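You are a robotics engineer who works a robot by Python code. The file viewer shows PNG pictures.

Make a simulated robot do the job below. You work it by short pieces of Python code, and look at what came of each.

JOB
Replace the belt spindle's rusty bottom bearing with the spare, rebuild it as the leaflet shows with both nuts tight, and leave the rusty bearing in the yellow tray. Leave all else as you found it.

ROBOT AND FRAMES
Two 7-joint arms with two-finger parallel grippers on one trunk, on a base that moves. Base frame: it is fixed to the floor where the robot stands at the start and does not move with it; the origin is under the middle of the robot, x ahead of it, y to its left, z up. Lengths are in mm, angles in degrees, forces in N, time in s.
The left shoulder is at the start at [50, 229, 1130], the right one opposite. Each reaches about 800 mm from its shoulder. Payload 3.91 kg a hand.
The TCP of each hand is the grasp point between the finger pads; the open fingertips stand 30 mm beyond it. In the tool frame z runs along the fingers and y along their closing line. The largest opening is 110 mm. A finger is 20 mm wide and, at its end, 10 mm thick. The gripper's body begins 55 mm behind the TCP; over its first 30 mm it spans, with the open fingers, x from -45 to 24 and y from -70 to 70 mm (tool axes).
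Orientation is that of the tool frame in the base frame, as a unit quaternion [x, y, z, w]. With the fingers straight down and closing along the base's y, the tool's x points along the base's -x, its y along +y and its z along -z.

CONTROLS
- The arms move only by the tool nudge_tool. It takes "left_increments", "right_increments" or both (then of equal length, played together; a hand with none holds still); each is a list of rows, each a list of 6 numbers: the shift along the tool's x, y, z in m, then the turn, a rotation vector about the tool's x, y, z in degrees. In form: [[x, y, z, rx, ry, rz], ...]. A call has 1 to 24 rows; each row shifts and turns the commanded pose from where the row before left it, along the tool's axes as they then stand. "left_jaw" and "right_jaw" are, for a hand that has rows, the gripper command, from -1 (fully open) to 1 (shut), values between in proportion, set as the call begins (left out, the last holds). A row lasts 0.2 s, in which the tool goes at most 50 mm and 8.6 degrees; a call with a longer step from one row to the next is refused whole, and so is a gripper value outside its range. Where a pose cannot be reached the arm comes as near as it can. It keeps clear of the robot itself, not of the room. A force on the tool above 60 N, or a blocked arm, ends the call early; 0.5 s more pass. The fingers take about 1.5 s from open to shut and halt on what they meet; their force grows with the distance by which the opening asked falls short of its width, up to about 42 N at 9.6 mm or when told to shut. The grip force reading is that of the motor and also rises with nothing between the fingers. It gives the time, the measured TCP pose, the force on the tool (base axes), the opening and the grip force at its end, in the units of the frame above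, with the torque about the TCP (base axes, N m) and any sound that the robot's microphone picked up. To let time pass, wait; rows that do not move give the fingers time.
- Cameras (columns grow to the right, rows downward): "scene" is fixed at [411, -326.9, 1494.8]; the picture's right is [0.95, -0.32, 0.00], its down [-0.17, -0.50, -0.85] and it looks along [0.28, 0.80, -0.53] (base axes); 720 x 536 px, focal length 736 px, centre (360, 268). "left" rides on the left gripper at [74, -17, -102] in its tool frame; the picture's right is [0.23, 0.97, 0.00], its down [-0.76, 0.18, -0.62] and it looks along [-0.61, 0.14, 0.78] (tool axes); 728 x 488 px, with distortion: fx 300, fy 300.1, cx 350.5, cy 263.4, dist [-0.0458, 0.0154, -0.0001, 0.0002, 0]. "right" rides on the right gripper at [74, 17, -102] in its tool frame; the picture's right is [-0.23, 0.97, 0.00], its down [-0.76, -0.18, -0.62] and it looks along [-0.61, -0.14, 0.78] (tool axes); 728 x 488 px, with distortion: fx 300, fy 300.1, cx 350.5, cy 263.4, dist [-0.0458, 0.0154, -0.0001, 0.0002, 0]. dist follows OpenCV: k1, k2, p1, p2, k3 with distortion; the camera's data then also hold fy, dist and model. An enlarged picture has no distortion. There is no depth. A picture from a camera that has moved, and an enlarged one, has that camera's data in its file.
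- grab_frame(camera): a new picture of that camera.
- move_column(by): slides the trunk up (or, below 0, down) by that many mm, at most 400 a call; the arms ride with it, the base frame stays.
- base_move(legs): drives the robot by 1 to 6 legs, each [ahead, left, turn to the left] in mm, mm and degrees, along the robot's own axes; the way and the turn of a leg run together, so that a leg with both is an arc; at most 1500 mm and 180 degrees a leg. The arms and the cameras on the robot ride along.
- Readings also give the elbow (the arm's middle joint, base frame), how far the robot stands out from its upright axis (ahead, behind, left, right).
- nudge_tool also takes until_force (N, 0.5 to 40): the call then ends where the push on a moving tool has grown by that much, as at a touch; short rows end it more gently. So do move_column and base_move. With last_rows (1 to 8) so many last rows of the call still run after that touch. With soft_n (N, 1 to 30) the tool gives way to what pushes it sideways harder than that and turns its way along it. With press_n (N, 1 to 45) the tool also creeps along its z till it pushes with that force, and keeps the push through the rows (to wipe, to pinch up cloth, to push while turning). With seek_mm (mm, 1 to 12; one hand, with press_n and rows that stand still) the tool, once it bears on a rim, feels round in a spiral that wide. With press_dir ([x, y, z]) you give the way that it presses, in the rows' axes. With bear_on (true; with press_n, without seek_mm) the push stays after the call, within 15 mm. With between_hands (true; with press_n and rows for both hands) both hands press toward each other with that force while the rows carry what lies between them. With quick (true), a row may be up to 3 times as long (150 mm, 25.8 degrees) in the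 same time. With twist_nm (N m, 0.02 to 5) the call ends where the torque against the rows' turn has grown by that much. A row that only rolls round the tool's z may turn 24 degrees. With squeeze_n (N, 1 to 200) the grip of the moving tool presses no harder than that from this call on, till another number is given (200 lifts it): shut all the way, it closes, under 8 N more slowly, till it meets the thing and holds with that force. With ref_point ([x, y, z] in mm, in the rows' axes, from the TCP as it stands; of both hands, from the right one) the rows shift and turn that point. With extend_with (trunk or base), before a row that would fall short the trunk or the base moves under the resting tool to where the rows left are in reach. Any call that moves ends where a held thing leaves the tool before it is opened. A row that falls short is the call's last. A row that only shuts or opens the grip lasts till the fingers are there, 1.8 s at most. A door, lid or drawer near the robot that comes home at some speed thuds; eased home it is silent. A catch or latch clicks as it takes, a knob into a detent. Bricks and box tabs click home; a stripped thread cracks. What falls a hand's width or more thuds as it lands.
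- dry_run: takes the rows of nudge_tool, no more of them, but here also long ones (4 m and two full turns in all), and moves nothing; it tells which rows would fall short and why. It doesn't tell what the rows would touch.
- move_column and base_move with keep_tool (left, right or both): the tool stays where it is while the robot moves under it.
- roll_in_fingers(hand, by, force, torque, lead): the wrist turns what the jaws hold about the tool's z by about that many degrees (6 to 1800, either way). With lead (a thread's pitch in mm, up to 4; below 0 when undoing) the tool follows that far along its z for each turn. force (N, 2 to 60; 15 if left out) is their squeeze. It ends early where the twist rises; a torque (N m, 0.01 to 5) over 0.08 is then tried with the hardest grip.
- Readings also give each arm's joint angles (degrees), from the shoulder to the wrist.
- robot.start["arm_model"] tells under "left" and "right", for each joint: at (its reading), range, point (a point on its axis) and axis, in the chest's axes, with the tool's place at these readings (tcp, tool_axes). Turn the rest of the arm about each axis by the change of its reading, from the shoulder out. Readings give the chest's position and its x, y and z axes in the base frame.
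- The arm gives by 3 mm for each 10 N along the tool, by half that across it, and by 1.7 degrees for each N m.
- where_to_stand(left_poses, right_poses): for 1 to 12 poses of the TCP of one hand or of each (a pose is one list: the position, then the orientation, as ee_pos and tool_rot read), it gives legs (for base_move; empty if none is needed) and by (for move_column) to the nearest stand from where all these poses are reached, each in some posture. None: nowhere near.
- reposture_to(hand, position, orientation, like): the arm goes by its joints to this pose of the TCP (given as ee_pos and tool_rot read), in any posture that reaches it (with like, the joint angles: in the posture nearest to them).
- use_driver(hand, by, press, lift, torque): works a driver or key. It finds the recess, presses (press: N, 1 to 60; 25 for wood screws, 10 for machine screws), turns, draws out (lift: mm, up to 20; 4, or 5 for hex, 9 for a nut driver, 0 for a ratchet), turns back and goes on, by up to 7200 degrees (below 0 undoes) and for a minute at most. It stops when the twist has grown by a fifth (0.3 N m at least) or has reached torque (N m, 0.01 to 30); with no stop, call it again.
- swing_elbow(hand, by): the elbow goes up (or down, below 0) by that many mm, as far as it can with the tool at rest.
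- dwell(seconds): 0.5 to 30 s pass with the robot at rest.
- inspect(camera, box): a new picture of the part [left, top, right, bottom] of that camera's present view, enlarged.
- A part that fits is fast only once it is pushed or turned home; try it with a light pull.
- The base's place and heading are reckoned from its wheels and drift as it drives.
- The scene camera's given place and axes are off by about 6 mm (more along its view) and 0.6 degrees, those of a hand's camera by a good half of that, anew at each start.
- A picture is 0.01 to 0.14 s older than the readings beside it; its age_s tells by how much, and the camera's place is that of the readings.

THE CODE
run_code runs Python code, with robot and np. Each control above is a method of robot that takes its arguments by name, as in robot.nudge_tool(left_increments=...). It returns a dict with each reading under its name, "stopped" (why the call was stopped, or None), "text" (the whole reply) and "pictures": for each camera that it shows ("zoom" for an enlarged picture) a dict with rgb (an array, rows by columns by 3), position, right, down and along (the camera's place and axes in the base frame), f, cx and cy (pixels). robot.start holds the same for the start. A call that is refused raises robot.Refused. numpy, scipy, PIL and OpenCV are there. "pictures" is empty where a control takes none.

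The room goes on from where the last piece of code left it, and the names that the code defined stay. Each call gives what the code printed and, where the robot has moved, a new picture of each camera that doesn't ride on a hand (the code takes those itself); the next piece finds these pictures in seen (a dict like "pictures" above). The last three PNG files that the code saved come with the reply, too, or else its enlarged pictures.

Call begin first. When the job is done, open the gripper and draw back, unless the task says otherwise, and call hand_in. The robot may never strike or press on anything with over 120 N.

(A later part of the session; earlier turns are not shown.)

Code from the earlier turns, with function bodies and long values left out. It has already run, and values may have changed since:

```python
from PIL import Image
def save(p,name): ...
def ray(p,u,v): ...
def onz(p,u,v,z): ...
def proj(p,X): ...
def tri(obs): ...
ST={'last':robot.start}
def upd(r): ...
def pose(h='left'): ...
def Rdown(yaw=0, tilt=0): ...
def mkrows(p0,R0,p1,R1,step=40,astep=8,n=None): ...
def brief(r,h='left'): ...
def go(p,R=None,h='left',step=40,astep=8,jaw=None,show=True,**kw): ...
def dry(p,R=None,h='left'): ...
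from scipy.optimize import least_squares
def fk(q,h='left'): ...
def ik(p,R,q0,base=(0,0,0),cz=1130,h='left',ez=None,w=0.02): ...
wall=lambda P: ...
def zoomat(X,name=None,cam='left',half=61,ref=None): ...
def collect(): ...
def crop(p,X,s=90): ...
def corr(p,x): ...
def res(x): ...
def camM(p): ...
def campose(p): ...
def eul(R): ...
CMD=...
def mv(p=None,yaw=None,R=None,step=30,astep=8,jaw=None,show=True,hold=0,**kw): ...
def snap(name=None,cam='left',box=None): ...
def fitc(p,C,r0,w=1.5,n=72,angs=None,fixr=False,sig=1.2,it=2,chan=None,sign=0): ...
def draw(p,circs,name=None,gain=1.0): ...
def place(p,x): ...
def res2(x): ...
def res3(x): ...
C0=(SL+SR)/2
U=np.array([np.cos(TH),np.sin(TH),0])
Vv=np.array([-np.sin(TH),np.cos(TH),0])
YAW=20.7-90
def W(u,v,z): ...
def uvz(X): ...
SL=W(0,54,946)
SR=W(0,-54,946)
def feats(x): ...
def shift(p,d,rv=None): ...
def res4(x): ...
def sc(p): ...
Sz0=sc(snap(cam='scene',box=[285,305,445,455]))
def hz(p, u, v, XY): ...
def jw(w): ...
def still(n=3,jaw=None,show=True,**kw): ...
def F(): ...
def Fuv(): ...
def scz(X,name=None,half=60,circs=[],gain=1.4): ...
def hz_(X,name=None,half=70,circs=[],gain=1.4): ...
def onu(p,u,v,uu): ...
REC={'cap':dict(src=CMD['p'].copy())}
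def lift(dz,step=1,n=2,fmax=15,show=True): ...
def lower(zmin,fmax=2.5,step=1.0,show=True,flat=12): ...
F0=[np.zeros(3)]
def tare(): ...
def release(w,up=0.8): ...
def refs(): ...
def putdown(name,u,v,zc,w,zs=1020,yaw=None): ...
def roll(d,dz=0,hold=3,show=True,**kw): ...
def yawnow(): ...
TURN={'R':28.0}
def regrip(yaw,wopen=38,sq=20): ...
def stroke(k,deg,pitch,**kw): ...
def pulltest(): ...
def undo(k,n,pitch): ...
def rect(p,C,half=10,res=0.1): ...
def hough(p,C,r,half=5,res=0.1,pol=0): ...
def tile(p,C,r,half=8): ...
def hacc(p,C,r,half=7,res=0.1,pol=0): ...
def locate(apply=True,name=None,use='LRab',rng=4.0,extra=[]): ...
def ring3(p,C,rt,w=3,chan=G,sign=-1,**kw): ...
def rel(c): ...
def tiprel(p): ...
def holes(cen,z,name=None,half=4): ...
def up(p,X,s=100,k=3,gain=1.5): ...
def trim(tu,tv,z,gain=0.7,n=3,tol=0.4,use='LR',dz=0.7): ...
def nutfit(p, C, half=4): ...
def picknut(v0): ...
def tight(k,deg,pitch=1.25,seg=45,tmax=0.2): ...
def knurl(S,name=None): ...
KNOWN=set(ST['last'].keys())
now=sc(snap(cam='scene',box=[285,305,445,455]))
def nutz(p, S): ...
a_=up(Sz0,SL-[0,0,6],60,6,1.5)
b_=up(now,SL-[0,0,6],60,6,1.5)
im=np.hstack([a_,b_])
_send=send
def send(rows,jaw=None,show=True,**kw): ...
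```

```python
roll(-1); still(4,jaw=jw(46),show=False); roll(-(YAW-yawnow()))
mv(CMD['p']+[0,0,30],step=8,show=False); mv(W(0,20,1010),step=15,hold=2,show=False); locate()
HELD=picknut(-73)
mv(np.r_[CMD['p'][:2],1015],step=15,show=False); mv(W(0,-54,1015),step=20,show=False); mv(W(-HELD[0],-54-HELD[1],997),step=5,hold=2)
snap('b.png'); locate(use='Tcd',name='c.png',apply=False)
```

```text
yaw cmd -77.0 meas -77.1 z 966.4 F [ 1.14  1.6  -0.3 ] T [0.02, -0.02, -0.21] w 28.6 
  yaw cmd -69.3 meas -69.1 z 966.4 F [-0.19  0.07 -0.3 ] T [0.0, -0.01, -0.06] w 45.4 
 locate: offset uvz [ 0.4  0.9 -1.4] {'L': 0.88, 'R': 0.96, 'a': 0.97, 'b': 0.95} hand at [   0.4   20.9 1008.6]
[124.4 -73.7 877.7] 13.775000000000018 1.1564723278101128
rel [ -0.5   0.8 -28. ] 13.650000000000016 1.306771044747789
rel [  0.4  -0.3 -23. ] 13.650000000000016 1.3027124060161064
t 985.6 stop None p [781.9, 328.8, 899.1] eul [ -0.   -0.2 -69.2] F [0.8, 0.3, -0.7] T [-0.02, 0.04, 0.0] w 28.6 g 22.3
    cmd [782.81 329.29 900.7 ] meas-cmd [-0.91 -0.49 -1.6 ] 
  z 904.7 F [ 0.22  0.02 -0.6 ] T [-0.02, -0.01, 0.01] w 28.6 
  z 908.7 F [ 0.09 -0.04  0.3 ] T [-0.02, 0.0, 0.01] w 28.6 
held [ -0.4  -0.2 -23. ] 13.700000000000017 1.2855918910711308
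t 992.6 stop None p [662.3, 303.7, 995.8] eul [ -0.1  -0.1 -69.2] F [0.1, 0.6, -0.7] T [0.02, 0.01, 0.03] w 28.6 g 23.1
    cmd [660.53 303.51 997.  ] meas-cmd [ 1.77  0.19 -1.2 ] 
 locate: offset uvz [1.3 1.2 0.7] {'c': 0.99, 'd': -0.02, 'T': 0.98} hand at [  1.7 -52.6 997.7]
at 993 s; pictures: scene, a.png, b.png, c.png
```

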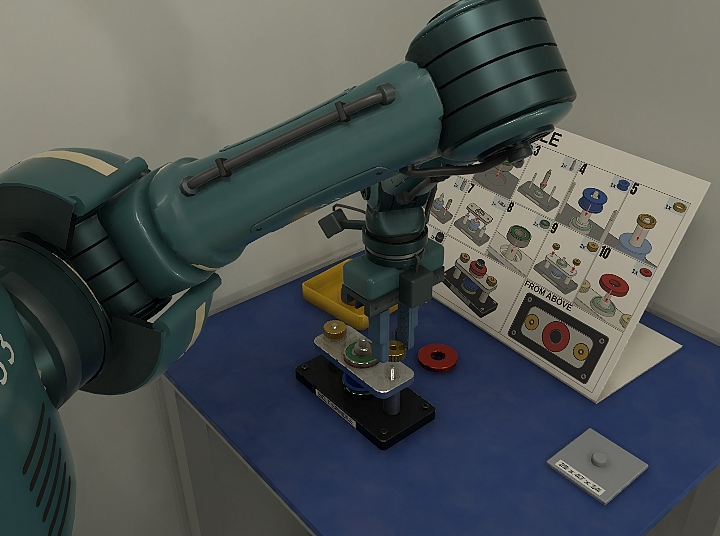

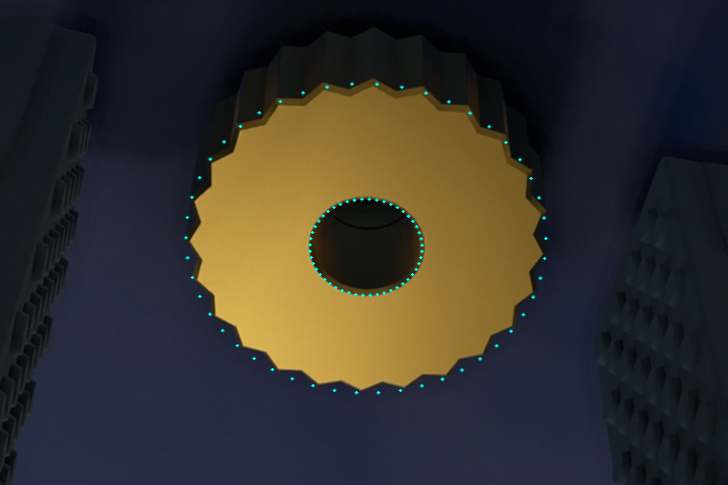

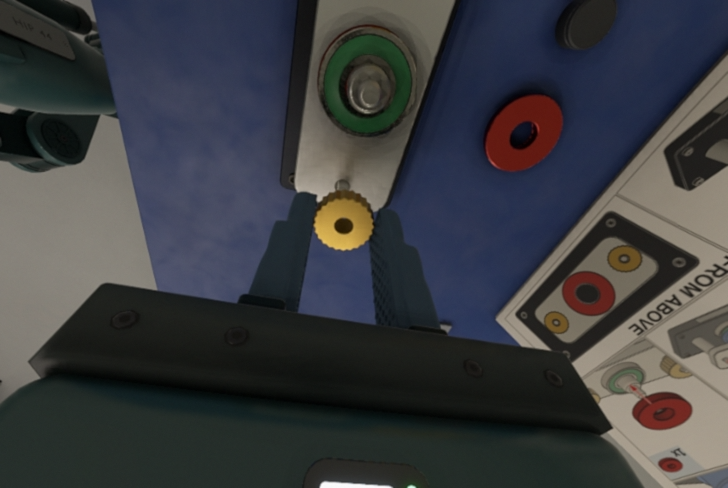

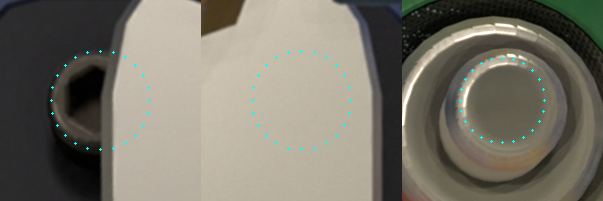

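```python
def lowerc(zmin,fmax=4,step=1.0,k=0.15):
    while CMD['p'][2]>zmin+1e-6:
        f=Fuv()-F0[0]; lat=np.zeros(3)
        if np.hypot(f[0],f[1])>1.5: lat=k*(f[0]*U+f[1]*Vv)
        r=mv(CMD['p']-[0,0,min(step,CMD['p'][2]-zmin)]+lat,hold=4,show=False); f=Fuv()-F0[0]
        print('  at',uvz(CMD['p']),'F',f,'w',r['left_gripper_width'])
        if r['stopped'] or f[2]>fmax or np.hypot(f[0],f[1])>12: return True
    return False
locate(use='Tc')
trim(-HELD[0],-53.8-HELD[1],989,use='Tc')
ps=scz(SR,None); c,s_=hough(ps,W(0,-54,CMD['p'][2]-23),4.5,3); print('scene nut',uvz(c)); draw(ps,[(W(0,-54,CMD['p'][2]-23),4.5)],'a.png',1.5)
tare(); lowerc(966,fmax=4.5)
scz(SR,'b.png',gain=1.6); hz_(CMD['p']-[0,0,23],'c.png',61)
```

```text
locate: offset uvz [1.3 1.2 0.7] {'c': 0.99, 'T': 0.97} hand at [  1.7 -52.6 997.7]
 locate: offset uvz [-0.4  0.   0.9] {'c': 0.98, 'T': 0.99} hand at [  0.39 -53.3  989.9 ]
scene nut [ -2.3 -57.  966.9]
  at [  0.39 -53.3  988.9 ] F [-1.03 -0.47  0.6 ] w 28.6
  at [  0.39 -53.3  987.9 ] F [-1.09 -0.34  0.6 ] w 28.6
  at [  0.39 -53.3  986.9 ] F [-0.34 -0.62  1.3 ] w 28.6
  at [  0.39 -53.3  985.9 ] F [-0.15 -0.69  0.8 ] w 28.6
  at [  0.39 -53.3  984.9 ] F [-1.1  0.2 -0.3] w 28.6
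  at [  0.39 -53.3  983.9 ] F [0.84 0.54 0.7 ] w 28.6
  at [  0.39 -53.3  982.9 ] F [-0.48 -0.14  0.7 ] w 28.6
  at [  0.39 -53.3  981.9 ] F [ 0.19  0.78 -0.1 ] w 28.6
  at [  0.39 -53.3  980.9 ] F [-0.88 -0.63  0.3 ] w 28.6
  at [  0.39 -53.3  979.9 ] F [-0.22 -0.88 -0.1 ] w 28.6
  at [  0.39 -53.3  978.9 ] F [-0.54 -0.01  0.  ] w 28.6
  at [  0.39 -53.3  977.9 ] F [-0.16 -0.15  0.1 ] w 28.6
  at [  0.39 -53.3  976.9 ] F [-1.12 -0.43  0.5 ] w 28.6
  at [  0.39 -53.3  975.9 ] F [-0.1  -0.82  1.2 ] w 28.6
  at [  0.39 -53.3  974.9 ] F [-0.28  0.11 -0.6 ] w 28.6
  at [  0.39 -53.3  973.9 ] F [-0.52 -1.09  3.8 ] w 28.6
  at [  0.39 -53.3  972.9 ] F [-0.89 -0.09  7.  ] w 28.6
at 1014 s; pictures: scene, a.png, b.png, c.png
```

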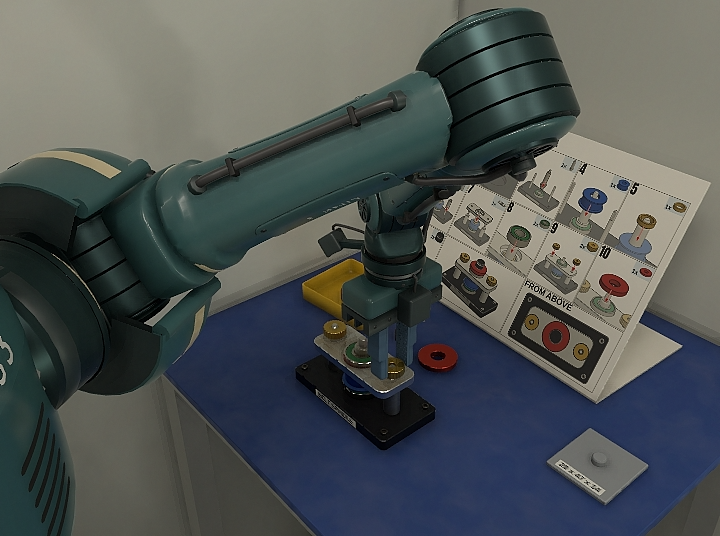

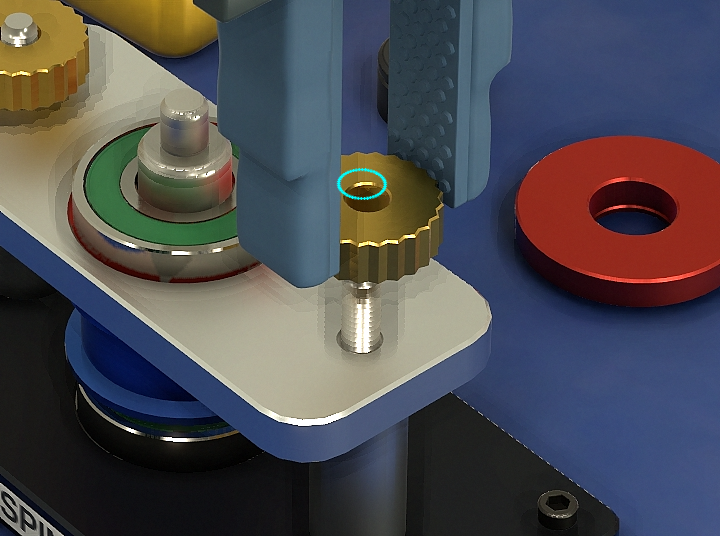

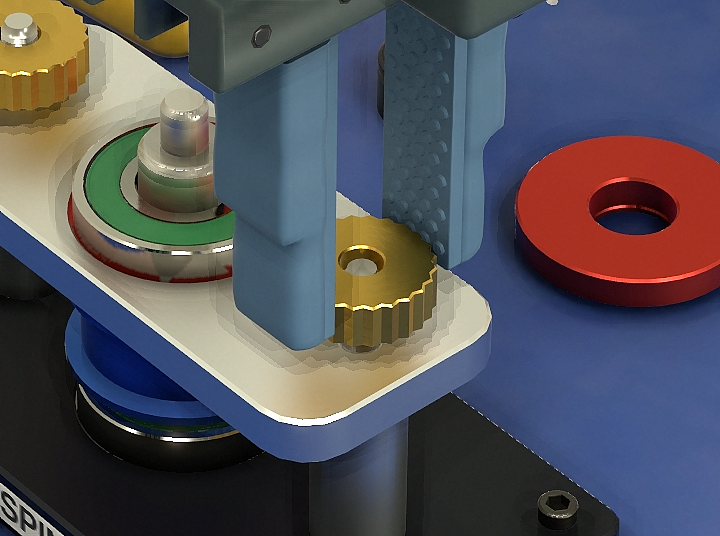

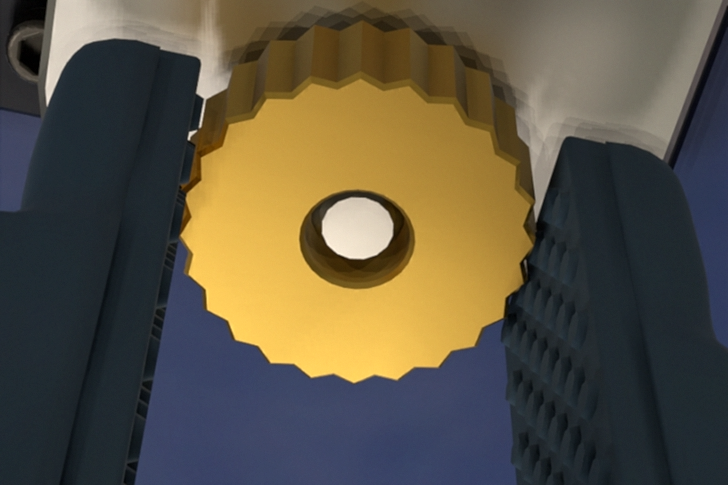

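```python
mv(CMD['p']+[0,0,0.8],hold=3); TURN['R']=0
tight('R',90,seg=30)
off,_=pulltest(); print('off?',off)
if not off:
    mv(CMD['p']+[0,0,0.5],hold=2,show=False)
    for i in range(9):
        regrip(40.7,sq=25)
        if tight('R',180,seg=90 if TURN['R']<1200 else 20,tmax=0.13): break
print(TURN)
scz(SR,'b.png',gain=1.6); hz_(CMD['p']-[0,0,23],'c.png',61)
```

```text
t 1014.8 stop None p [658.9, 302.0, 970.7] eul [ -0.1  -0.1 -69.1] F [-0.3, 0.7, 2.3] T [0.03, 0.02, 0.02] w 28.6 g 23.1
    cmd [660.35 303.97 973.7 ] meas-cmd [-1.45 -1.97 -3.  ] 
  yaw cmd -99.3 meas -99.4 z 973.6 F [ 3.72 -1.19  2.4 ] T [0.03, 0.0, 0.03] w 28.6 
  yaw cmd -129.3 meas -129.8 z 973.5 F [3.27 0.16 2.2 ] T [0.05, -0.03, 0.05] w 28.6 
  yaw cmd -159.3 meas -159.5 z 973.4 F [ 4.08 -1.65  3.1 ] T [-0.05, -0.09, -0.01] w 28.6 
off? False
 regrip w 28.7 F [ 1.53 -2.18  1.1 ]
  yaw cmd -49.3 meas -49.0 z 973.6 F [ 3.37 -1.27  3.6 ] T [-0.04, -0.03, 0.05] w 28.7 
  yaw cmd -139.3 meas -139.3 z 973.3 F [ 1.27 -3.15 -0.3 ] T [0.0, -0.02, 0.04] w 28.7 
 regrip w 28.8 F [ 1.4  -1.38 -0.6 ]
  yaw cmd -49.3 meas -49.3 z 972.9 F [ 3.53 -1.12  0.3 ] T [-0.03, -0.03, 0.05] w 28.8 
  yaw cmd -139.3 meas -139.3 z 972.6 F [ 3.51 -0.04  2.2 ] T [-0.07, -0.15, 0.0] w 28.8 
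 regrip w 28.8 F [ 1.47 -2.05  0.4 ]
  yaw cmd -49.3 meas -49.0 z 972.3 F [ 3.02 -1.35 -0.2 ] T [-0.03, -0.05, 0.02] w 28.8 
  yaw cmd -139.3 meas -139.1 z 972.0 F [ 3.62  0.24 -0.4 ] T [0.03, -0.04, 0.08] w 28.8 
 regrip w 28.7 F [ 2.21 -1.8  -1.  ]
  yaw cmd -49.3 meas -49.3 z 971.7 F [ 3.17 -1.52  0.7 ] T [-0.12, 0.03, 0.01] w 28.7 
  yaw cmd -139.3 meas -139.3 z 971.4 F [ 2.13 -1.44  3.1 ] T [-0.01, -0.03, 0.04] w 28.7 
 regrip w 28.6 F [ 0.88 -4.18  0.8 ]
  yaw cmd -49.3 meas -49.4 z 971.1 F [ 0.97 -1.11  2.2 ] T [0.0, 0.01, 0.04] w 28.6 
  yaw cmd -139.3 meas -139.1 z 970.8 F [ 2.91 -1.63  3.6 ] T [0.01, 0.04, 0.01] w 28.6 
 regrip w 29.1 F [ 1.88 -2.1   0.3 ]
  yaw cmd -49.3 meas -49.3 z 970.4 F [ 2.89 -2.27 -0.4 ] T [-0.09, -0.02, 0.04] w 29.1 
  yaw cmd -139.3 meas -139.3 z 970.1 F [ 2.99 -2.84  0.6 ] T [0.01, 0.01, 0.07] w 29.1 
 regrip w 28.7 F [ 0.2  -2.86 -0.4 ]
  yaw cmd -49.3 meas -49.2 z 969.8 F [-0.06  0.13  1.2 ] T [-0.01, -0.01, -0.04] w 28.7 
  yaw cmd -139.3 meas -139.5 z 969.5 F [ 1.46 -1.51 -0.1 ] T [-0.01, 0.03, 0.02] w 28.7 
 regrip w 28.7 F [ 1.21 -2.17  0.3 ]
  yaw cmd 20.7 meas 20.7 z 969.4 F [ 1.    0.37 -0.6 ] T [-0.02, 0.02, 0.01] w 28.7 
  yaw cmd 0.7 meas 0.7 z 969.4 F [-1.18 -3.4  -0.8 ] T [0.06, -0.01, 0.01] w 28.7 
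  yaw cmd -19.3 meas -19.3 z 969.3 F [ 1.12 -2.13  0.3 ] T [-0.02, -0.02, 0.05] w 28.7 
  yaw cmd -39.3 meas -38.9 z 969.2 F [ 0.09 -2.6  -0.4 ] T [0.01, -0.02, 0.05] w 28.7 
  yaw cmd -59.3 meas -58.9 z 969.2 F [ 2.01 -2.04 -0.3 ] T [-0.01, -0.13, 0.05] w 28.7 
  yaw cmd -79.3 meas -78.8 z 969.1 F [ 2.24 -2.56 -0.1 ] T [-0.05, -0.03, 0.14] w 28.7 
TORQUE
{'R': 1470, 'L': 1500}
at 1096 s; pictures: scene, b.png, c.png
```

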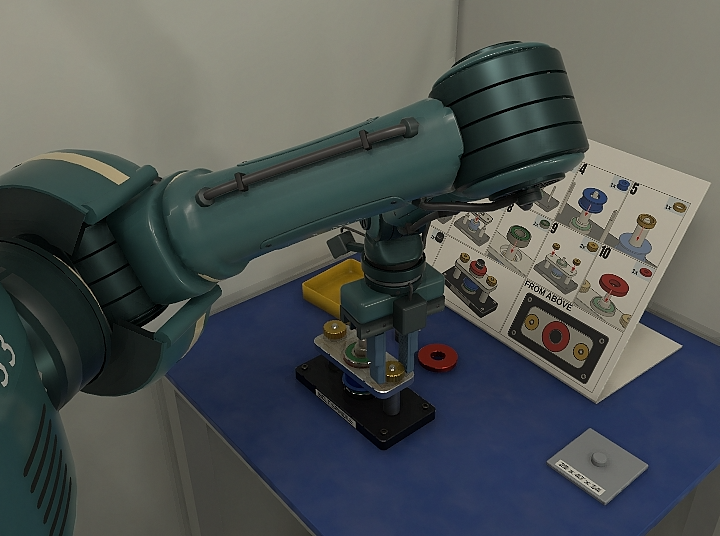

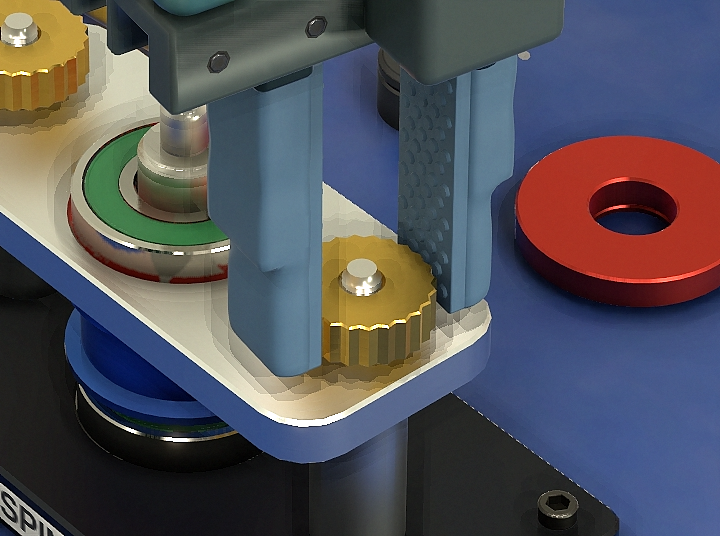

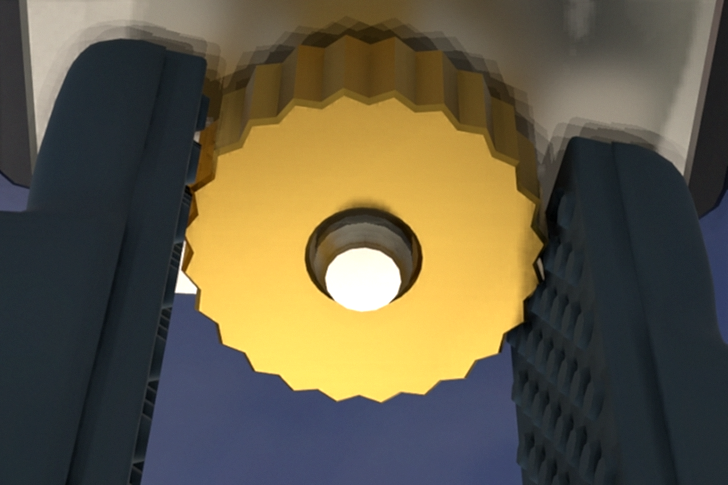

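```python
still(4,jaw=jw(40),show=False); roll(-(YAW-yawnow()))
locate(use='RTc',name='a.png'); trim(0,-54,966.8,use='RTc',dz=0,n=2)
roll(-50); still(8,jaw=1,squeeze_n=200); k0=knurl(SR)[0]; tot=0; slip=0
for i in range(28):
    r=roll(4,hold=4); k=knurl(SR)[0]; d=((k0-k)+5)%15-5; tot+=d; k0=k; print('      nut turned %.1f total %.1f'%(d,tot))
    slip=slip+1 if d<1.2 else 0
    if r['left_ft_torque'][2]>0.4 or slip>=5: break
scz(SR,'b.png',gain=1.6)
```

```text
yaw cmd -69.3 meas -69.2 z 969.1 F [ 0.12 -0.26  0.3 ] T [-0.02, -0.02, 0.0] w 39.8 
 locate: offset uvz [-0.9  1.4 -4. ] {'R': 0.98, 'c': 0.27, 'T': 0.86} hand at [ -0.51 -51.9  965.1 ]
 locate: offset uvz [ 0.1 -0.6 -0.8] {'R': 1.0, 'c': 0.12, 'T': 0.99} hand at [ -0.05 -53.97 966.  ]
  yaw cmd -19.3 meas -19.1 z 966.0 F [-0.27  0.42  0.2 ] T [0.01, 0.02, 0.0] w 39.8 
t 1102.3 stop None p [659.6, 302.4, 964.6] eul [  0.2  -0.2 -19.1] F [0.7, 2.4, 0.6] T [0.03, -0.02, 0.04] w 28.4 g 42.2
    cmd [660.17 303.19 966.  ] meas-cmd [-0.57 -0.79 -1.4 ] 
  yaw cmd -23.3 meas -22.8 z 966.0 F [2.47 3.13 0.6 ] T [-0.04, 0.01, 0.11] w 28.4 
      nut turned 3.7 total 3.7
  yaw cmd -27.3 meas -26.7 z 966.0 F [2.02 2.23 0.8 ] T [0.03, 0.02, 0.12] w 28.4 
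      nut turned 3.9 total 7.6
  yaw cmd -31.3 meas -30.9 z 966.0 F [1.77 1.58 0.6 ] T [-0.04, 0.01, 0.16] w 28.4 
      nut turned 4.0 total 11.6
  yaw cmd -35.3 meas -34.8 z 966.0 F [1.66 2.69 0.6 ] T [-0.01, 0.01, 0.1] w 28.4 
      nut turned 4.3 total 15.9
  yaw cmd -39.3 meas -38.8 z 966.0 F [2.16 2.6  2.5 ] T [-0.03, 0.02, 0.13] w 28.4 
      nut turned 3.8 total 19.7
  yaw cmd -43.3 meas -42.8 z 966.0 F [2.3  2.98 2.6 ] T [-0.04, 0.08, 0.13] w 28.4 
      nut turned 3.9 total 23.6
  yaw cmd -47.3 meas -46.8 z 966.0 F [ 2.4   2.94 -0.1 ] T [-0.04, 0.01, 0.12] w 28.4 
      nut turned 4.2 total 27.8
  yaw cmd -51.3 meas -50.6 z 966.0 F [ 1.34  2.7  -0.3 ] T [-0.01, 0.01, 0.21] w 28.4 
      nut turned 3.5 total 31.3
  yaw cmd -55.3 meas -54.8 z 966.0 F [1.6  1.96 0.3 ] T [0.03, 0.02, 0.13] w 28.4 
      nut turned 3.8 total 35.1
  yaw cmd -59.3 meas -58.6 z 966.0 F [2.72 2.39 0.5 ] T [0.04, 0.0, 0.19] w 28.4 
      nut turned 3.9 total 39.0
  yaw cmd -63.3 meas -62.8 z 966.0 F [2.14 1.97 0.4 ] T [0.0, 0.04, 0.16] w 28.4 
      nut turned 4.4 total 43.4
  yaw cmd -67.3 meas -66.6 z 966.0 F [1.24 0.17 0.  ] T [0.01, 0.05, 0.19] w 28.4 
      nut turned 3.5 total 46.9
  yaw cmd -71.3 meas -70.9 z 966.0 F [ 1.83 -1.65  1.1 ] T [-0.07, 0.0, 0.15] w 28.4 
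      nut turned 4.2 total 51.1
  yaw cmd -75.3 meas -75.0 z 966.0 F [ 2.29 -1.29  0.6 ] T [-0.08, 0.08, 0.18] w 28.4 
      nut turned 3.8 total 54.9
  yaw cmd -79.3 meas -78.6 z 966.0 F [ 0.86 -0.54  0.  ] T [-0.04, -0.04, 0.13] w 28.4 
      nut turned 3.8 total 58.7
  yaw cmd -83.3 meas -82.9 z 966.0 F [-0.19  0.07  0.6 ] T [0.0, 0.03, 0.11] w 28.4 
      nut turned 4.1 total 62.8
  yaw cmd -87.3 meas -86.9 z 966.0 F [-0.21  0.29 -1.2 ] T [-0.02, 0.01, 0.16] w 28.4 
      nut turned 3.9 total 66.7
  yaw cmd -91.3 meas -91.0 z 966.0 F [2.24 2.25 0.4 ] T [0.03, 0.08, 0.2] w 28.4 
      nut turned 3.7 total 70.4
  yaw cmd -95.3 meas -95.0 z 966.0 F [ 1.68  0.76 -0.4 ] T [0.06, 0.01, 0.18] w 28.6 
      nut turned 0.2 total 70.6
  yaw cmd -99.3 meas -98.8 z 966.0 F [-0.06 -0.73  0.3 ] T [-0.03, 0.04, 0.19] w 28.3 
      nut turned 0.4 total 71.0
  yaw cmd -103.3 meas -102.9 z 966.0 F [-0.39 -0.17  1.5 ] T [0.04, 0.08, 0.1] w 28.4 
      nut turned 0.5 total 71.5
  yaw cmd -107.3 meas -107.0 z 966.0 F [0.04 0.95 0.6 ] T [0.02, -0.05, 0.18] w 28.4 
      nut turned 1.9 total 73.4
  yaw cmd -111.3 meas -110.9 z 966.0 F [-0.4   0.36 -0.8 ] T [0.01, -0.01, 0.17] w 28.4 
      nut turned 3.7 total 77.1
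  yaw cmd -115.3 meas -114.9 z 966.0 F [-0.28 -0.75 -0.1 ] T [-0.02, -0.01, 0.19] w 28.4 
      nut turned 3.9 total 81.0
  yaw cmd -119.3 meas -118.8 z 966.0 F [-0.17  0.39 -0.7 ] T [-0.02, 0.0, 0.21] w 28.4 
      nut turned 3.3 total 84.3
  yaw cmd -123.3 meas -122.8 z 966.0 F [-1.04  0.07 -0.1 ] T [-0.02, -0.02, 0.22] w 28.5 
      nut turned 3.9 total 88.2
  yaw cmd -127.3 meas -126.4 z 966.0 F [-1.93  1.69  0.1 ] T [0.01, 0.04, 0.23] w 28.5 
      nut turned 3.4 total 91.6
  yaw cmd -131.3 meas -130.7 z 966.0 F [-2.05  2.49 -0.3 ] T [0.01, 0.03, 0.23] w 28.5 
      nut turned 3.9 total 95.5
at 1133 s; pictures: scene, a.png, b.png
```

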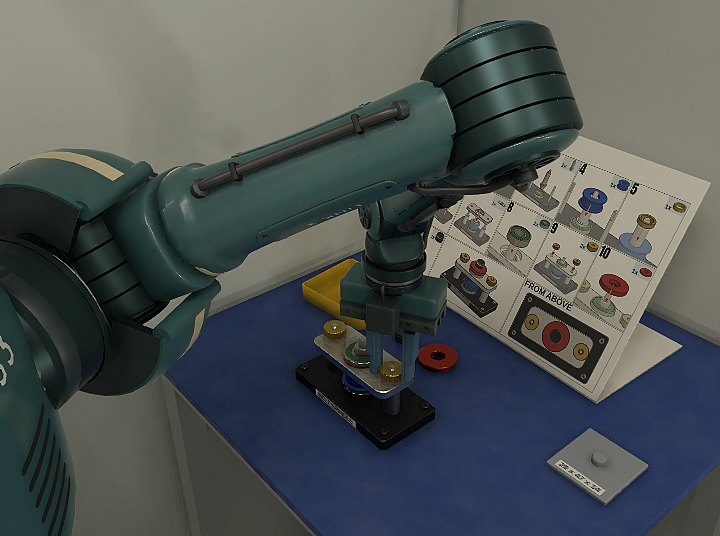

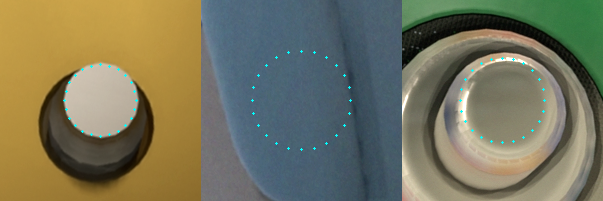

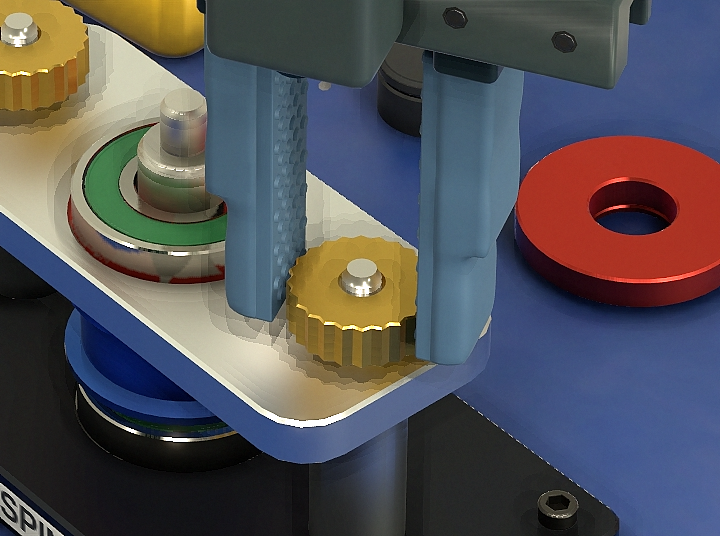

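```python
def snug(S,n=12,y0=-30):
    still(4,jaw=jw(40),show=False); roll(-(y0-yawnow()),show=False)
    still(8,jaw=1,squeeze_n=200,show=False); k0=knurl(S)[0]; tot=0; slip=0; out=[]
    for i in range(n):
        r=roll(4,hold=4,show=False); k=knurl(S)[0]; d=((k0-k)+5)%15-5; tot+=d; k0=k; out.append((round(d,1),r['left_ft_torque'][2]))
        slip=slip+1 if d<1.2 else 0
        if r['left_ft_torque'][2]>0.4 or slip>=5: break
    print(out,'total',tot)
    still(4,jaw=jw(44),show=False); roll(-(YAW-yawnow()),show=False)
snug(SR)
mv(CMD['p']+[0,0,35],step=8,show=False); mv(W(0,20,1005),step=15,hold=2,show=False); locate()
mv(W(0,54,1000),show=False); mv(W(0,54,972),step=8,hold=2,show=False); locate(use='Lab'); trim(0,54,966.8,use='Lab',dz=0,n=2)
snug(SL)
scz(W(0,0,935),'b.png',half=70,gain=1.6)
```

```text
[(0.6, 0.2), (0.3, 0.21), (0.6, 0.25), (1.9, 0.21), (3.3, 0.26), (4.0, 0.23), (2.9, 0.22), (2.8, 0.27), (1.3, 0.21), (0.2, 0.2), (0.2, 0.12), (0.2, 0.12)] total 18.299999999999997
 locate: offset uvz [-1.  -1.5 -2.1] {'L': 0.98, 'R': 0.99, 'a': 0.93, 'b': 0.92} hand at [  -1.    18.5 1002.9]
 locate: offset uvz [ 1.2 -0.9  2.8] {'L': 0.99, 'a': 1.0, 'b': 0.95} hand at [  1.2  53.1 974.8]
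 locate: offset uvz [-0.2 -0.9 -0.5] {'L': 0.99, 'a': 0.99, 'b': 0.95} hand at [  0.16  52.83 966.3 ]
 locate: offset uvz [-0.7 -0.3 -0.8] {'L': 0.99, 'a': 0.98, 'b': 0.95} hand at [ -0.65  53.35 966.  ]
[(-0.4, 0.15), (0.8, 0.16), (0.7, 0.22), (0.7, 0.29), (0.4, 0.19)] total 2.2
at 1173 s; pictures: scene, b.png
```

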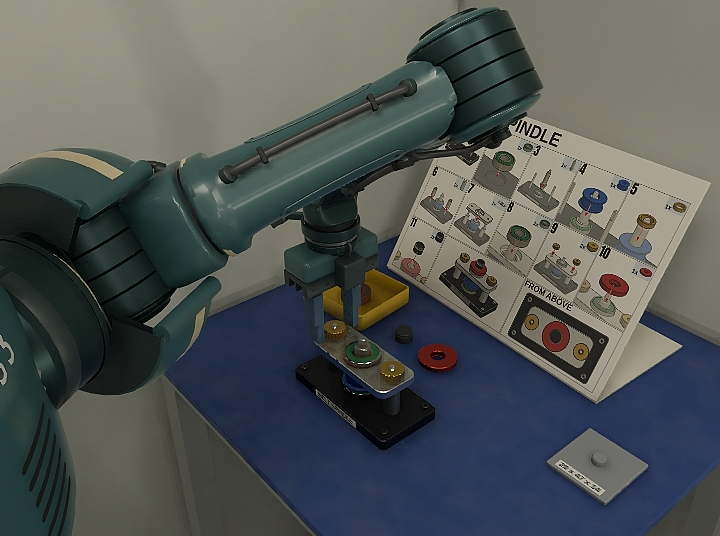

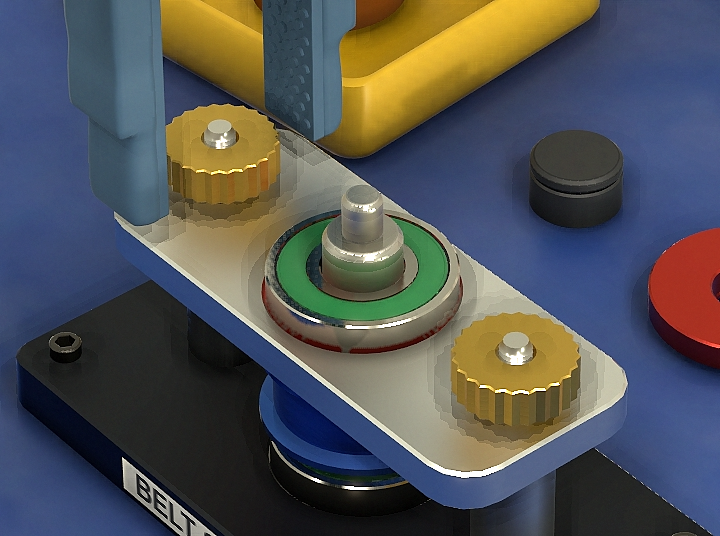

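```python
RED=[1,-0.5,-0.5]; AR=np.r_[np.arange(-135,-45,3),np.arange(60,140,3)]
r0=REC['disc']['r0']; ob=[]
for k,X in (('sL',SL),('sR',SR)):
    c,s_=hough(r0[k],X,2.85,4); ob.append((X,c,np.array(r0[k]['position'])))
f=lambda d: np.concatenate([((o+d+(c-o)*(X[2]-o[2]-d[2])/(c-o)[2])-X)[:2] for X,c,o in ob])
s=least_squares(f,np.zeros(3)); print(s.x,s.fun)
pp=shift(r0['part'],s.x); c,r_,q=fitc(pp,W(0,0,944),25.7,w=2,chan=RED,angs=AR,sign=-1); print(uvz(c),r_,q)
o=pp['position']; ct=hz(pp,*proj(pp,c)[0],C0); RD=r_*(ct[2]-o[2])/(c[2]-o[2]); print('disc top',uvz(ct),RD,'hand',uvz(r0['cmd']+s.x))
mv(CMD['p']+[0,0,35],step=8,show=False); mv(W(0,20,1005),step=15,hold=2,show=False); locate()
mv(W(125,-12,1005),step=25,show=False,jaw=jw(70)); mv(W(125,-12,920),step=15,hold=2,show=False)
c=W(125,-12,872); p=hz_(c,None,95); c,q=ring3(p,c,RD,chan=RED,angs=AR); print(uvz(c),q)
mv(c+[0,0,30],step=5,hold=2,show=False); p=hz_(c,None,105); c,q=ring3(p,c,RD,chan=RED,angs=AR); print('rel',rel(c),q)
draw(p,[(c,RD)],'a.png'); scz(c,'b.png')
```

```text
[0.25 0.13 2.71] [ 0.  0.  0. -0.]
[  0.26  -0.06 944.  ] 26.46960982180373 1.0
disc top [  0.24   0.05 944.18] 26.431426528676514 hand [  0.27   0.03 969.71]
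 locate: offset uvz [-0.5  2.7  0. ] {'L': 0.94, 'R': 0.97, 'a': 0.98, 'b': 0.96} hand at [  -0.5   22.7 1005. ]
[123.44  -9.71 871.48] 1.0
rel [  0.22  -0.09 -30.37] 1.0
at 1180 s; pictures: scene, a.png, b.png
```

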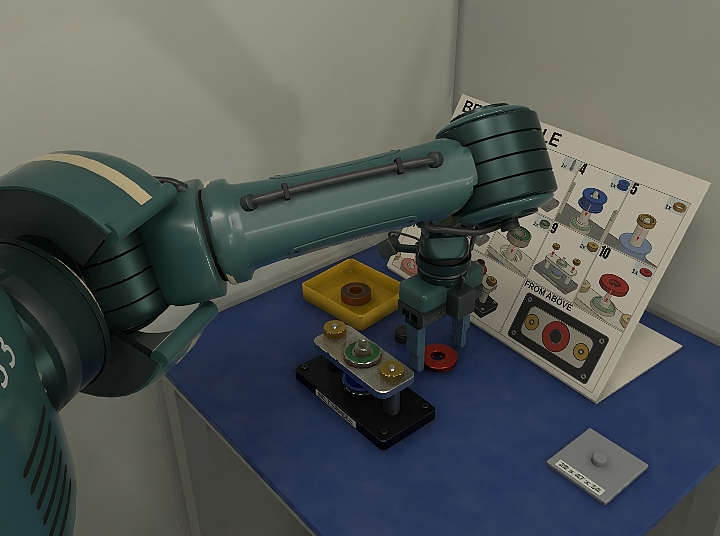

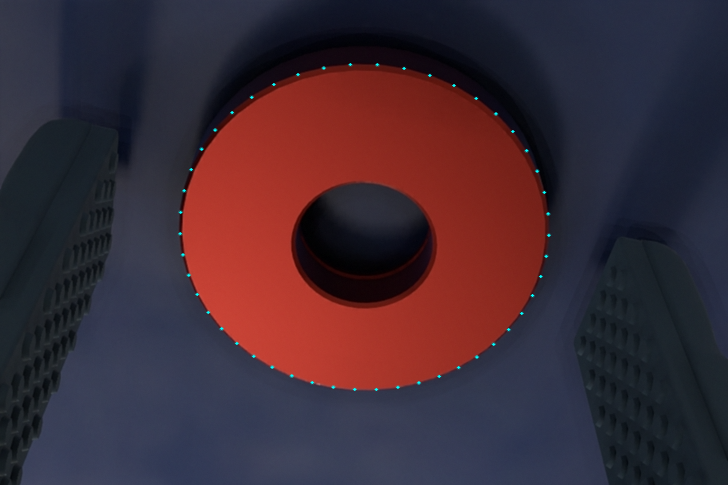

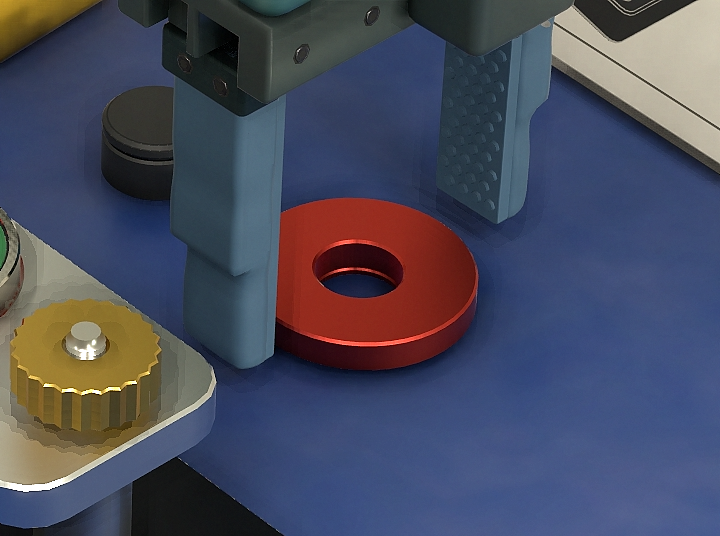

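```python
mv(c+[0,0,24],step=3,hold=3,show=False); p=hz_(c,None,105); c,q=ring3(p,c,RD,chan=RED,angs=AR); print('rel',rel(c),q)
still(8,jaw=1,squeeze_n=30)
if lift(8,step=2):
    p=hz_(CMD['p']-[0,0,24],None,105); c,q=ring3(p,CMD['p']-[0,0,24],RD,chan=RED,angs=AR); HELD=rel(c); print('held',HELD,q)
    mv(np.r_[CMD['p'][:2],1010],step=15,show=False); mv(W(0,0,1010),step=20,show=False); mv(W(-HELD[0],-HELD[1],997),step=5,hold=2); locate()
    trim(-HELD[0],-HELD[1],983)
    scz(W(0,0,945),'a.png')
    tare(); lowerc(963,fmax=5.5)
    now=refs()
    Image.fromarray(np.hstack([REC['disc']['r0']['scene']['rgb'],now['scene']['rgb']])).save('b.png')
```

```text
rel [ -0.57  -0.76 -24.66] 1.0
t 1184.0 stop None p [762.0, 389.7, 893.4] eul [  0.1   0.2 -69. ] F [0.0, 0.6, -0.3] T [-0.03, -0.01, 0.01] w 53.0 g 27.4
    cmd [760.29 388.23 895.12] meas-cmd [ 1.71  1.47 -1.72] 
  z 899.1 F [ 0.42  0.27 -0.5 ] T [-0.01, 0.03, 0.0] w 53.0 
  z 903.1 F [-0.25  0.2  -0.4 ] T [0.01, 0.03, 0.04] w 53.0 
held [ -0.04  -0.8  -24.71] 1.0
t 1190.7 stop None p [641.5, 354.2, 996.0] eul [  0.1   0.2 -69. ] F [-0.3, 0.3, -0.7] T [0.02, 0.0, 0.03] w 53.0 g 27.1
    cmd [640.89 354.45 997.  ] meas-cmd [ 0.61 -0.25 -1.  ] 
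 locate: offset uvz [ 0.6 -0.3  0.3] {'L': 0.91, 'R': 0.99, 'a': 0.93, 'b': 0.94} hand at [  0.64   0.5  997.3 ]
 locate: offset uvz [-0.3 -0.5  0. ] {'L': 1.0, 'R': 1.0} hand at [ -0.08   0.21 983.  ]
 locate: offset uvz [ 0.  -0.4  0.7] {'L': 1.0, 'R': 0.98} hand at [ -0.     0.23 983.  ]
 locate: offset uvz [ 0.6  0.3 -0.7] {'L': 0.95, 'R': 0.98} hand at [  0.62   0.93 980.9 ]
  at [  0.62   0.93 979.9 ] F [-2.32 -1.05  0.1 ] w 53.0
  at [  0.28   0.77 978.9 ] F [-0.9  -0.41  0.4 ] w 53.0
  at [  0.28   0.77 977.9 ] F [-0.83 -0.22  0.  ] w 53.0
  at [  0.28   0.77 976.9 ] F [-1.7  -0.53  0.3 ] w 53.0
  at [  0.02   0.69 975.9 ] F [-0.85  0.    0.3 ] w 53.0
  at [  0.02   0.69 974.9 ] F [-1.65 -0.12 -0.1 ] w 53.0
  at [ -0.23   0.67 973.9 ] F [-0.46  0.49 -0.3 ] w 53.0
  at [ -0.23   0.67 972.9 ] F [-1.7  -0.53  0.6 ] w 53.0
  at [ -0.48   0.59 971.9 ] F [-0.22 -0.88  0.3 ] w 53.0
  at [ -0.48   0.59 970.9 ] F [-1.63 -0.35  0.1 ] w 53.0
  at [ -0.73   0.54 969.9 ] F [-0.77 -0.35  0.2 ] w 53.0
  at [ -0.73   0.54 968.9 ] F [ 0.17 -0.39  0.9 ] w 53.0
  at [ -0.73   0.54 967.9 ] F [ 0.09 -0.04  0.  ] w 53.0
  at [ -0.73   0.54 966.9 ] F [ 0.51 -1.48  3.3 ] w 53.0
  at [ -0.65   0.32 965.9 ] F [-0.06  0.13  6.8 ] w 53.0
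at 1212 s; pictures: scene, a.png, b.png
```

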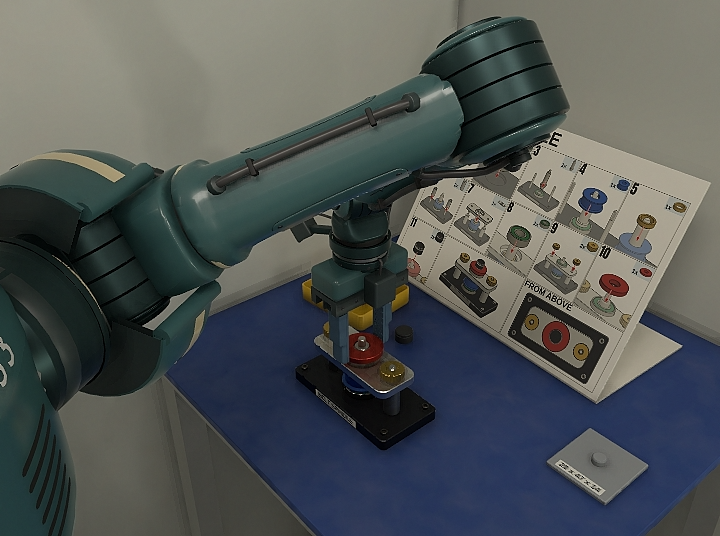

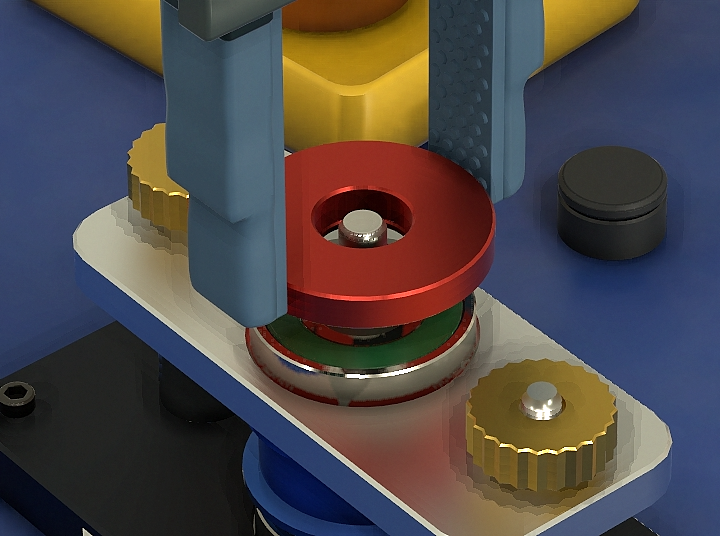

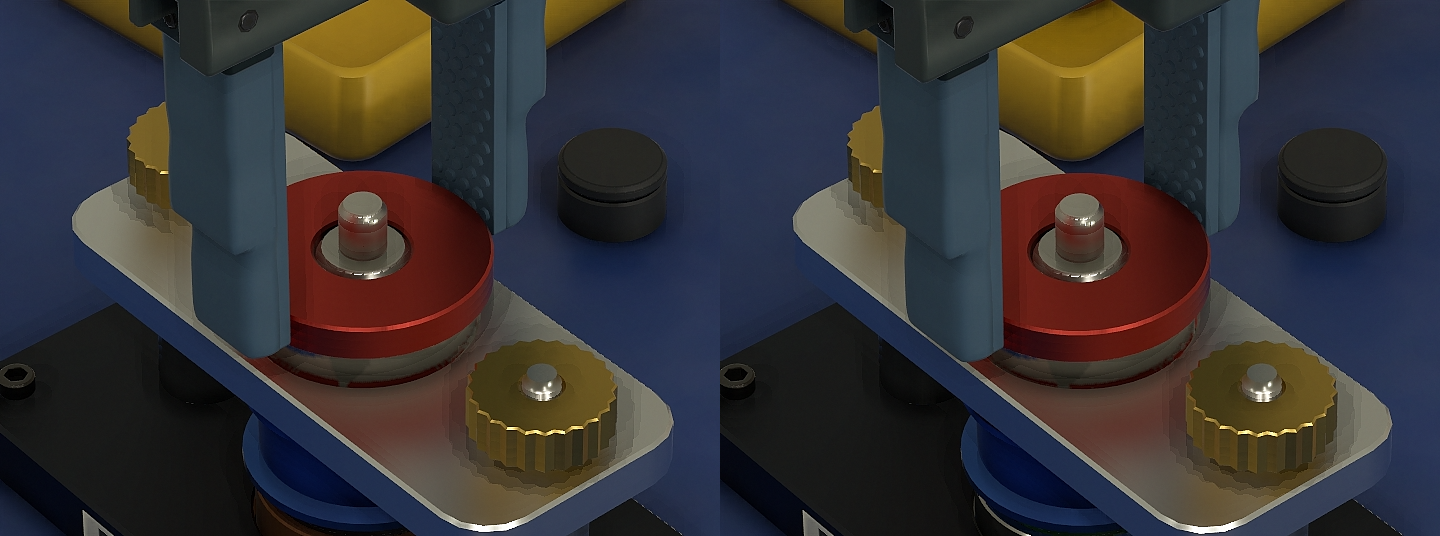

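```python
mv(CMD['p']+0.6*U+[0,0,1],hold=2,show=False)
release(70,up=0.8); mv(CMD['p']+[0,0,30],step=8,show=False); mv(W(0,0,1005),step=15,hold=2,show=False); locate()
p=hz_(W(0,0,956),None,61); ctp,s_=hough(p,W(0,0,956),3.4,3); print('tip',uvz(ctp))
pp=REC['cap']['img']; t=pp['tcp'][0]
for r in (11,11.3,11.6,12,12.4):
    c,s_=hough(pp,t-[0,0,18],r,3); print(r,uvz(c)-uvz(t),s_)
mv(W(125,55,1005),step=25,show=False,jaw=jw(46)); mv(W(125,55,925),step=15,hold=2,show=False)
p=hz_(W(125,55,877),None,70)
for r in (11,11.3,11.6,12,12.4):
    c,s_=hough(p,W(125,55,877.5),r,4); print(r,uvz(c),s_)
c,s_=hough(p,W(125,55,877.5),11.6,4)
draw(p,[(c,11.6)],'a.png',2); c2,_=hough(pp,t-[0,0,18],11.6,3); draw(pp,[(c2,11.6)],'b.png',2)
```

```text
t 1215.6 stop None p [640.2, 355.1, 966.5] eul [  0.4  -0.2 -69. ] F [0.2, -1.1, -0.5] T [-0.01, -0.01, 0.01] w 70.1 g 0.1
    cmd [640.98 353.97 967.7 ] meas-cmd [-0.78  1.13 -1.2 ] 
 locate: offset uvz [-1.2  0.7  0.5] {'L': 0.9, 'R': 0.97, 'a': 0.9, 'b': 0.83} hand at [  -1.2    0.7 1005.5]
tip [ -0.2  -0.5 956. ]
11 [  0.1   0.  -18. ] 0.5132445240061979
11.3 [ -0.3  -0.2 -18. ] 0.7644662240933543
11.6 [ -0.3  -0.5 -18. ] 0.7438869689292842
12 [  0.3   0.4 -18. ] 0.5920625732064537
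12.4 [ -0.4   0.6 -18. ] 0.6411435463413143
11 [124.9  56.4 877.5] 0.4679300619205218
11.3 [124.7  56.1 877.5] 0.6534400778815482
11.6 [124.7  55.7 877.5] 0.5700408413638185
12 [124.   56.6 877.5] 0.5495510619882661
12.4 [124.6  56.7 877.5] 0.5730938303894378
at 1221 s; pictures: scene, a.png, b.png
```

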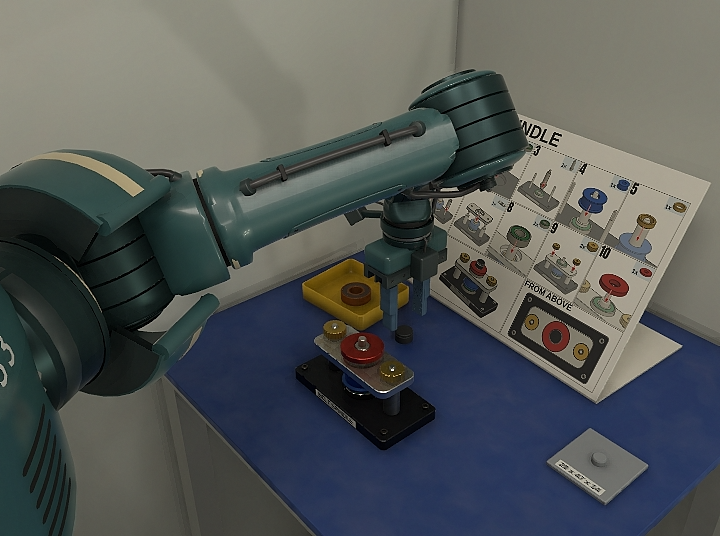

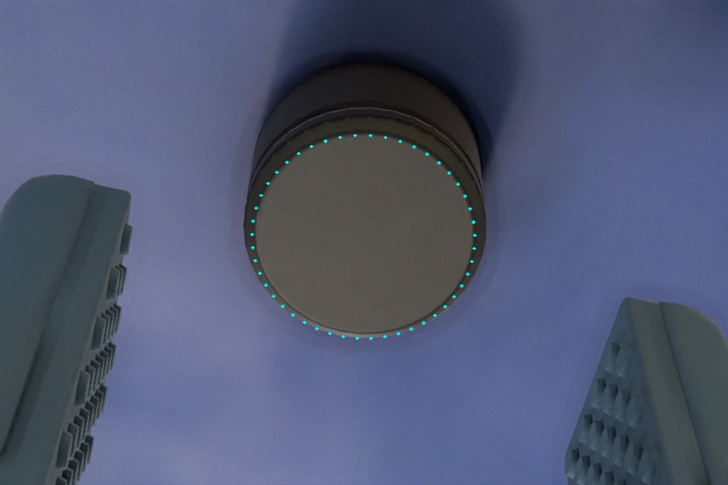

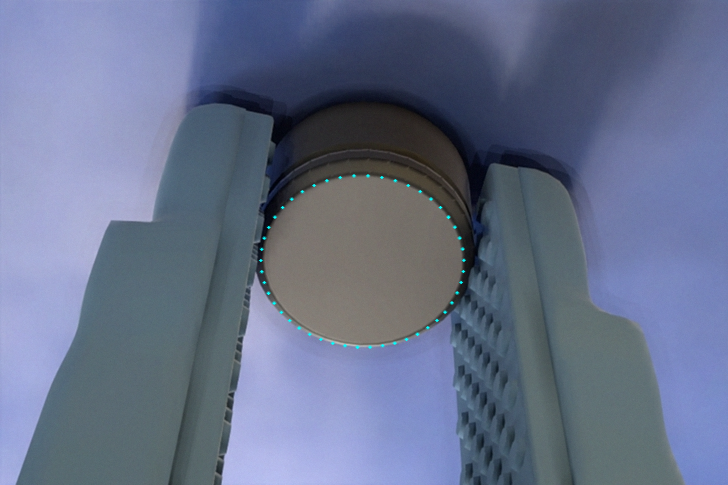

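```python
def capfit(p,C):
    c,s_=hough(p,C,11.3,3); c2,r_,q=fitc(p,c,11.3,w=0.5,chan=[1,1,1],sign=-1,it=1); return c2,r_,q
print('ref',[(uvz(c)-uvz(t),r_,q) for c,r_,q in [capfit(pp,t-[0,0,18])]])
c,_,_=capfit(p,c)
mv(c+[0,0,25],step=6,hold=2,show=False); p=hz_(c,None,80); c,r_,q=capfit(p,c); print(rel(c),r_,q)
mv(c+[0,0,18],step=3,hold=3,show=False); p=hz_(c,None,80); c,r_,q=capfit(p,c); print(rel(c),r_,q)
still(8,jaw=1,squeeze_n=200)
if lift(8,step=2):
    p=hz_(CMD['p']-[0,0,22],None,90); c,r_,q=capfit(p,CMD['p']-[0,0,18]); HELD=rel(c); print('held',HELD,r_,q)
    Image.fromarray(np.hstack([pp['rgb'],p['rgb']])).save('a.png')
    mv(np.r_[CMD['p'][:2],1015],step=15,show=False); mv(W(0,0,1015),step=20,show=False); mv(W(-0.2-HELD[0],-0.4-HELD[1],1003),step=5,hold=2); locate()
    trim(-0.2-HELD[0],-0.4-HELD[1],995)
    scz(W(0,0,955),'b.png',circs=[(W(0,0,CMD['p'][2]-18),11.3)],gain=1.8)
```

```text
ref [(array([ -0.25,  -0.15, -18.  ]), np.float64(11.315493222779242), 0.9444444444444444)]
[ -1.45   0.5  -25.  ] 11.195007737753027 0.9027777777777778
[  0.2   0.2 -18. ] 11.212961211623501 0.8888888888888888
t 1225.9 stop None p [736.8, 450.2, 894.0] eul [  0.1  -0.2 -69.1] F [0.3, 0.3, 1.5] T [0.01, -0.03, 0.03] w 24.7 g 42.0
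    cmd [736.39 450.26 895.5 ] meas-cmd [ 0.41 -0.06 -1.5 ] 
  z 899.5 F [0.01 0.32 0.7 ] T [0.02, -0.03, 0.03] w 24.7 
  z 903.5 F [-0.22 -0.88 -0.5 ] T [-0.01, -0.01, -0.01] w 24.7 
held [ -0.37   0.23 -18.  ] 11.224793576591662 0.8888888888888888
t 1232.7 stop None p [642.0, 353.6, 1001.0] eul [  0.1  -0.2 -69.1] F [0.4, -0.3, -0.8] T [0.0, 0.01, 0.0] w 24.7 g 42.0
    cmd [ 641.52  353.16 1003.  ] meas-cmd [ 0.48  0.44 -2.  ] 
 locate: offset uvz [ 1.1  0.  -1.3] {'L': 0.96, 'R': 0.97, 'b': 0.95} hand at [   1.27   -0.63 1001.7 ]
 locate: offset uvz [-0.7 -0.1  0.6] {'L': 0.96, 'R': 0.97} hand at [ -0.2   -0.73 995.6 ]
at 1234 s; pictures: scene, a.png, b.png
```

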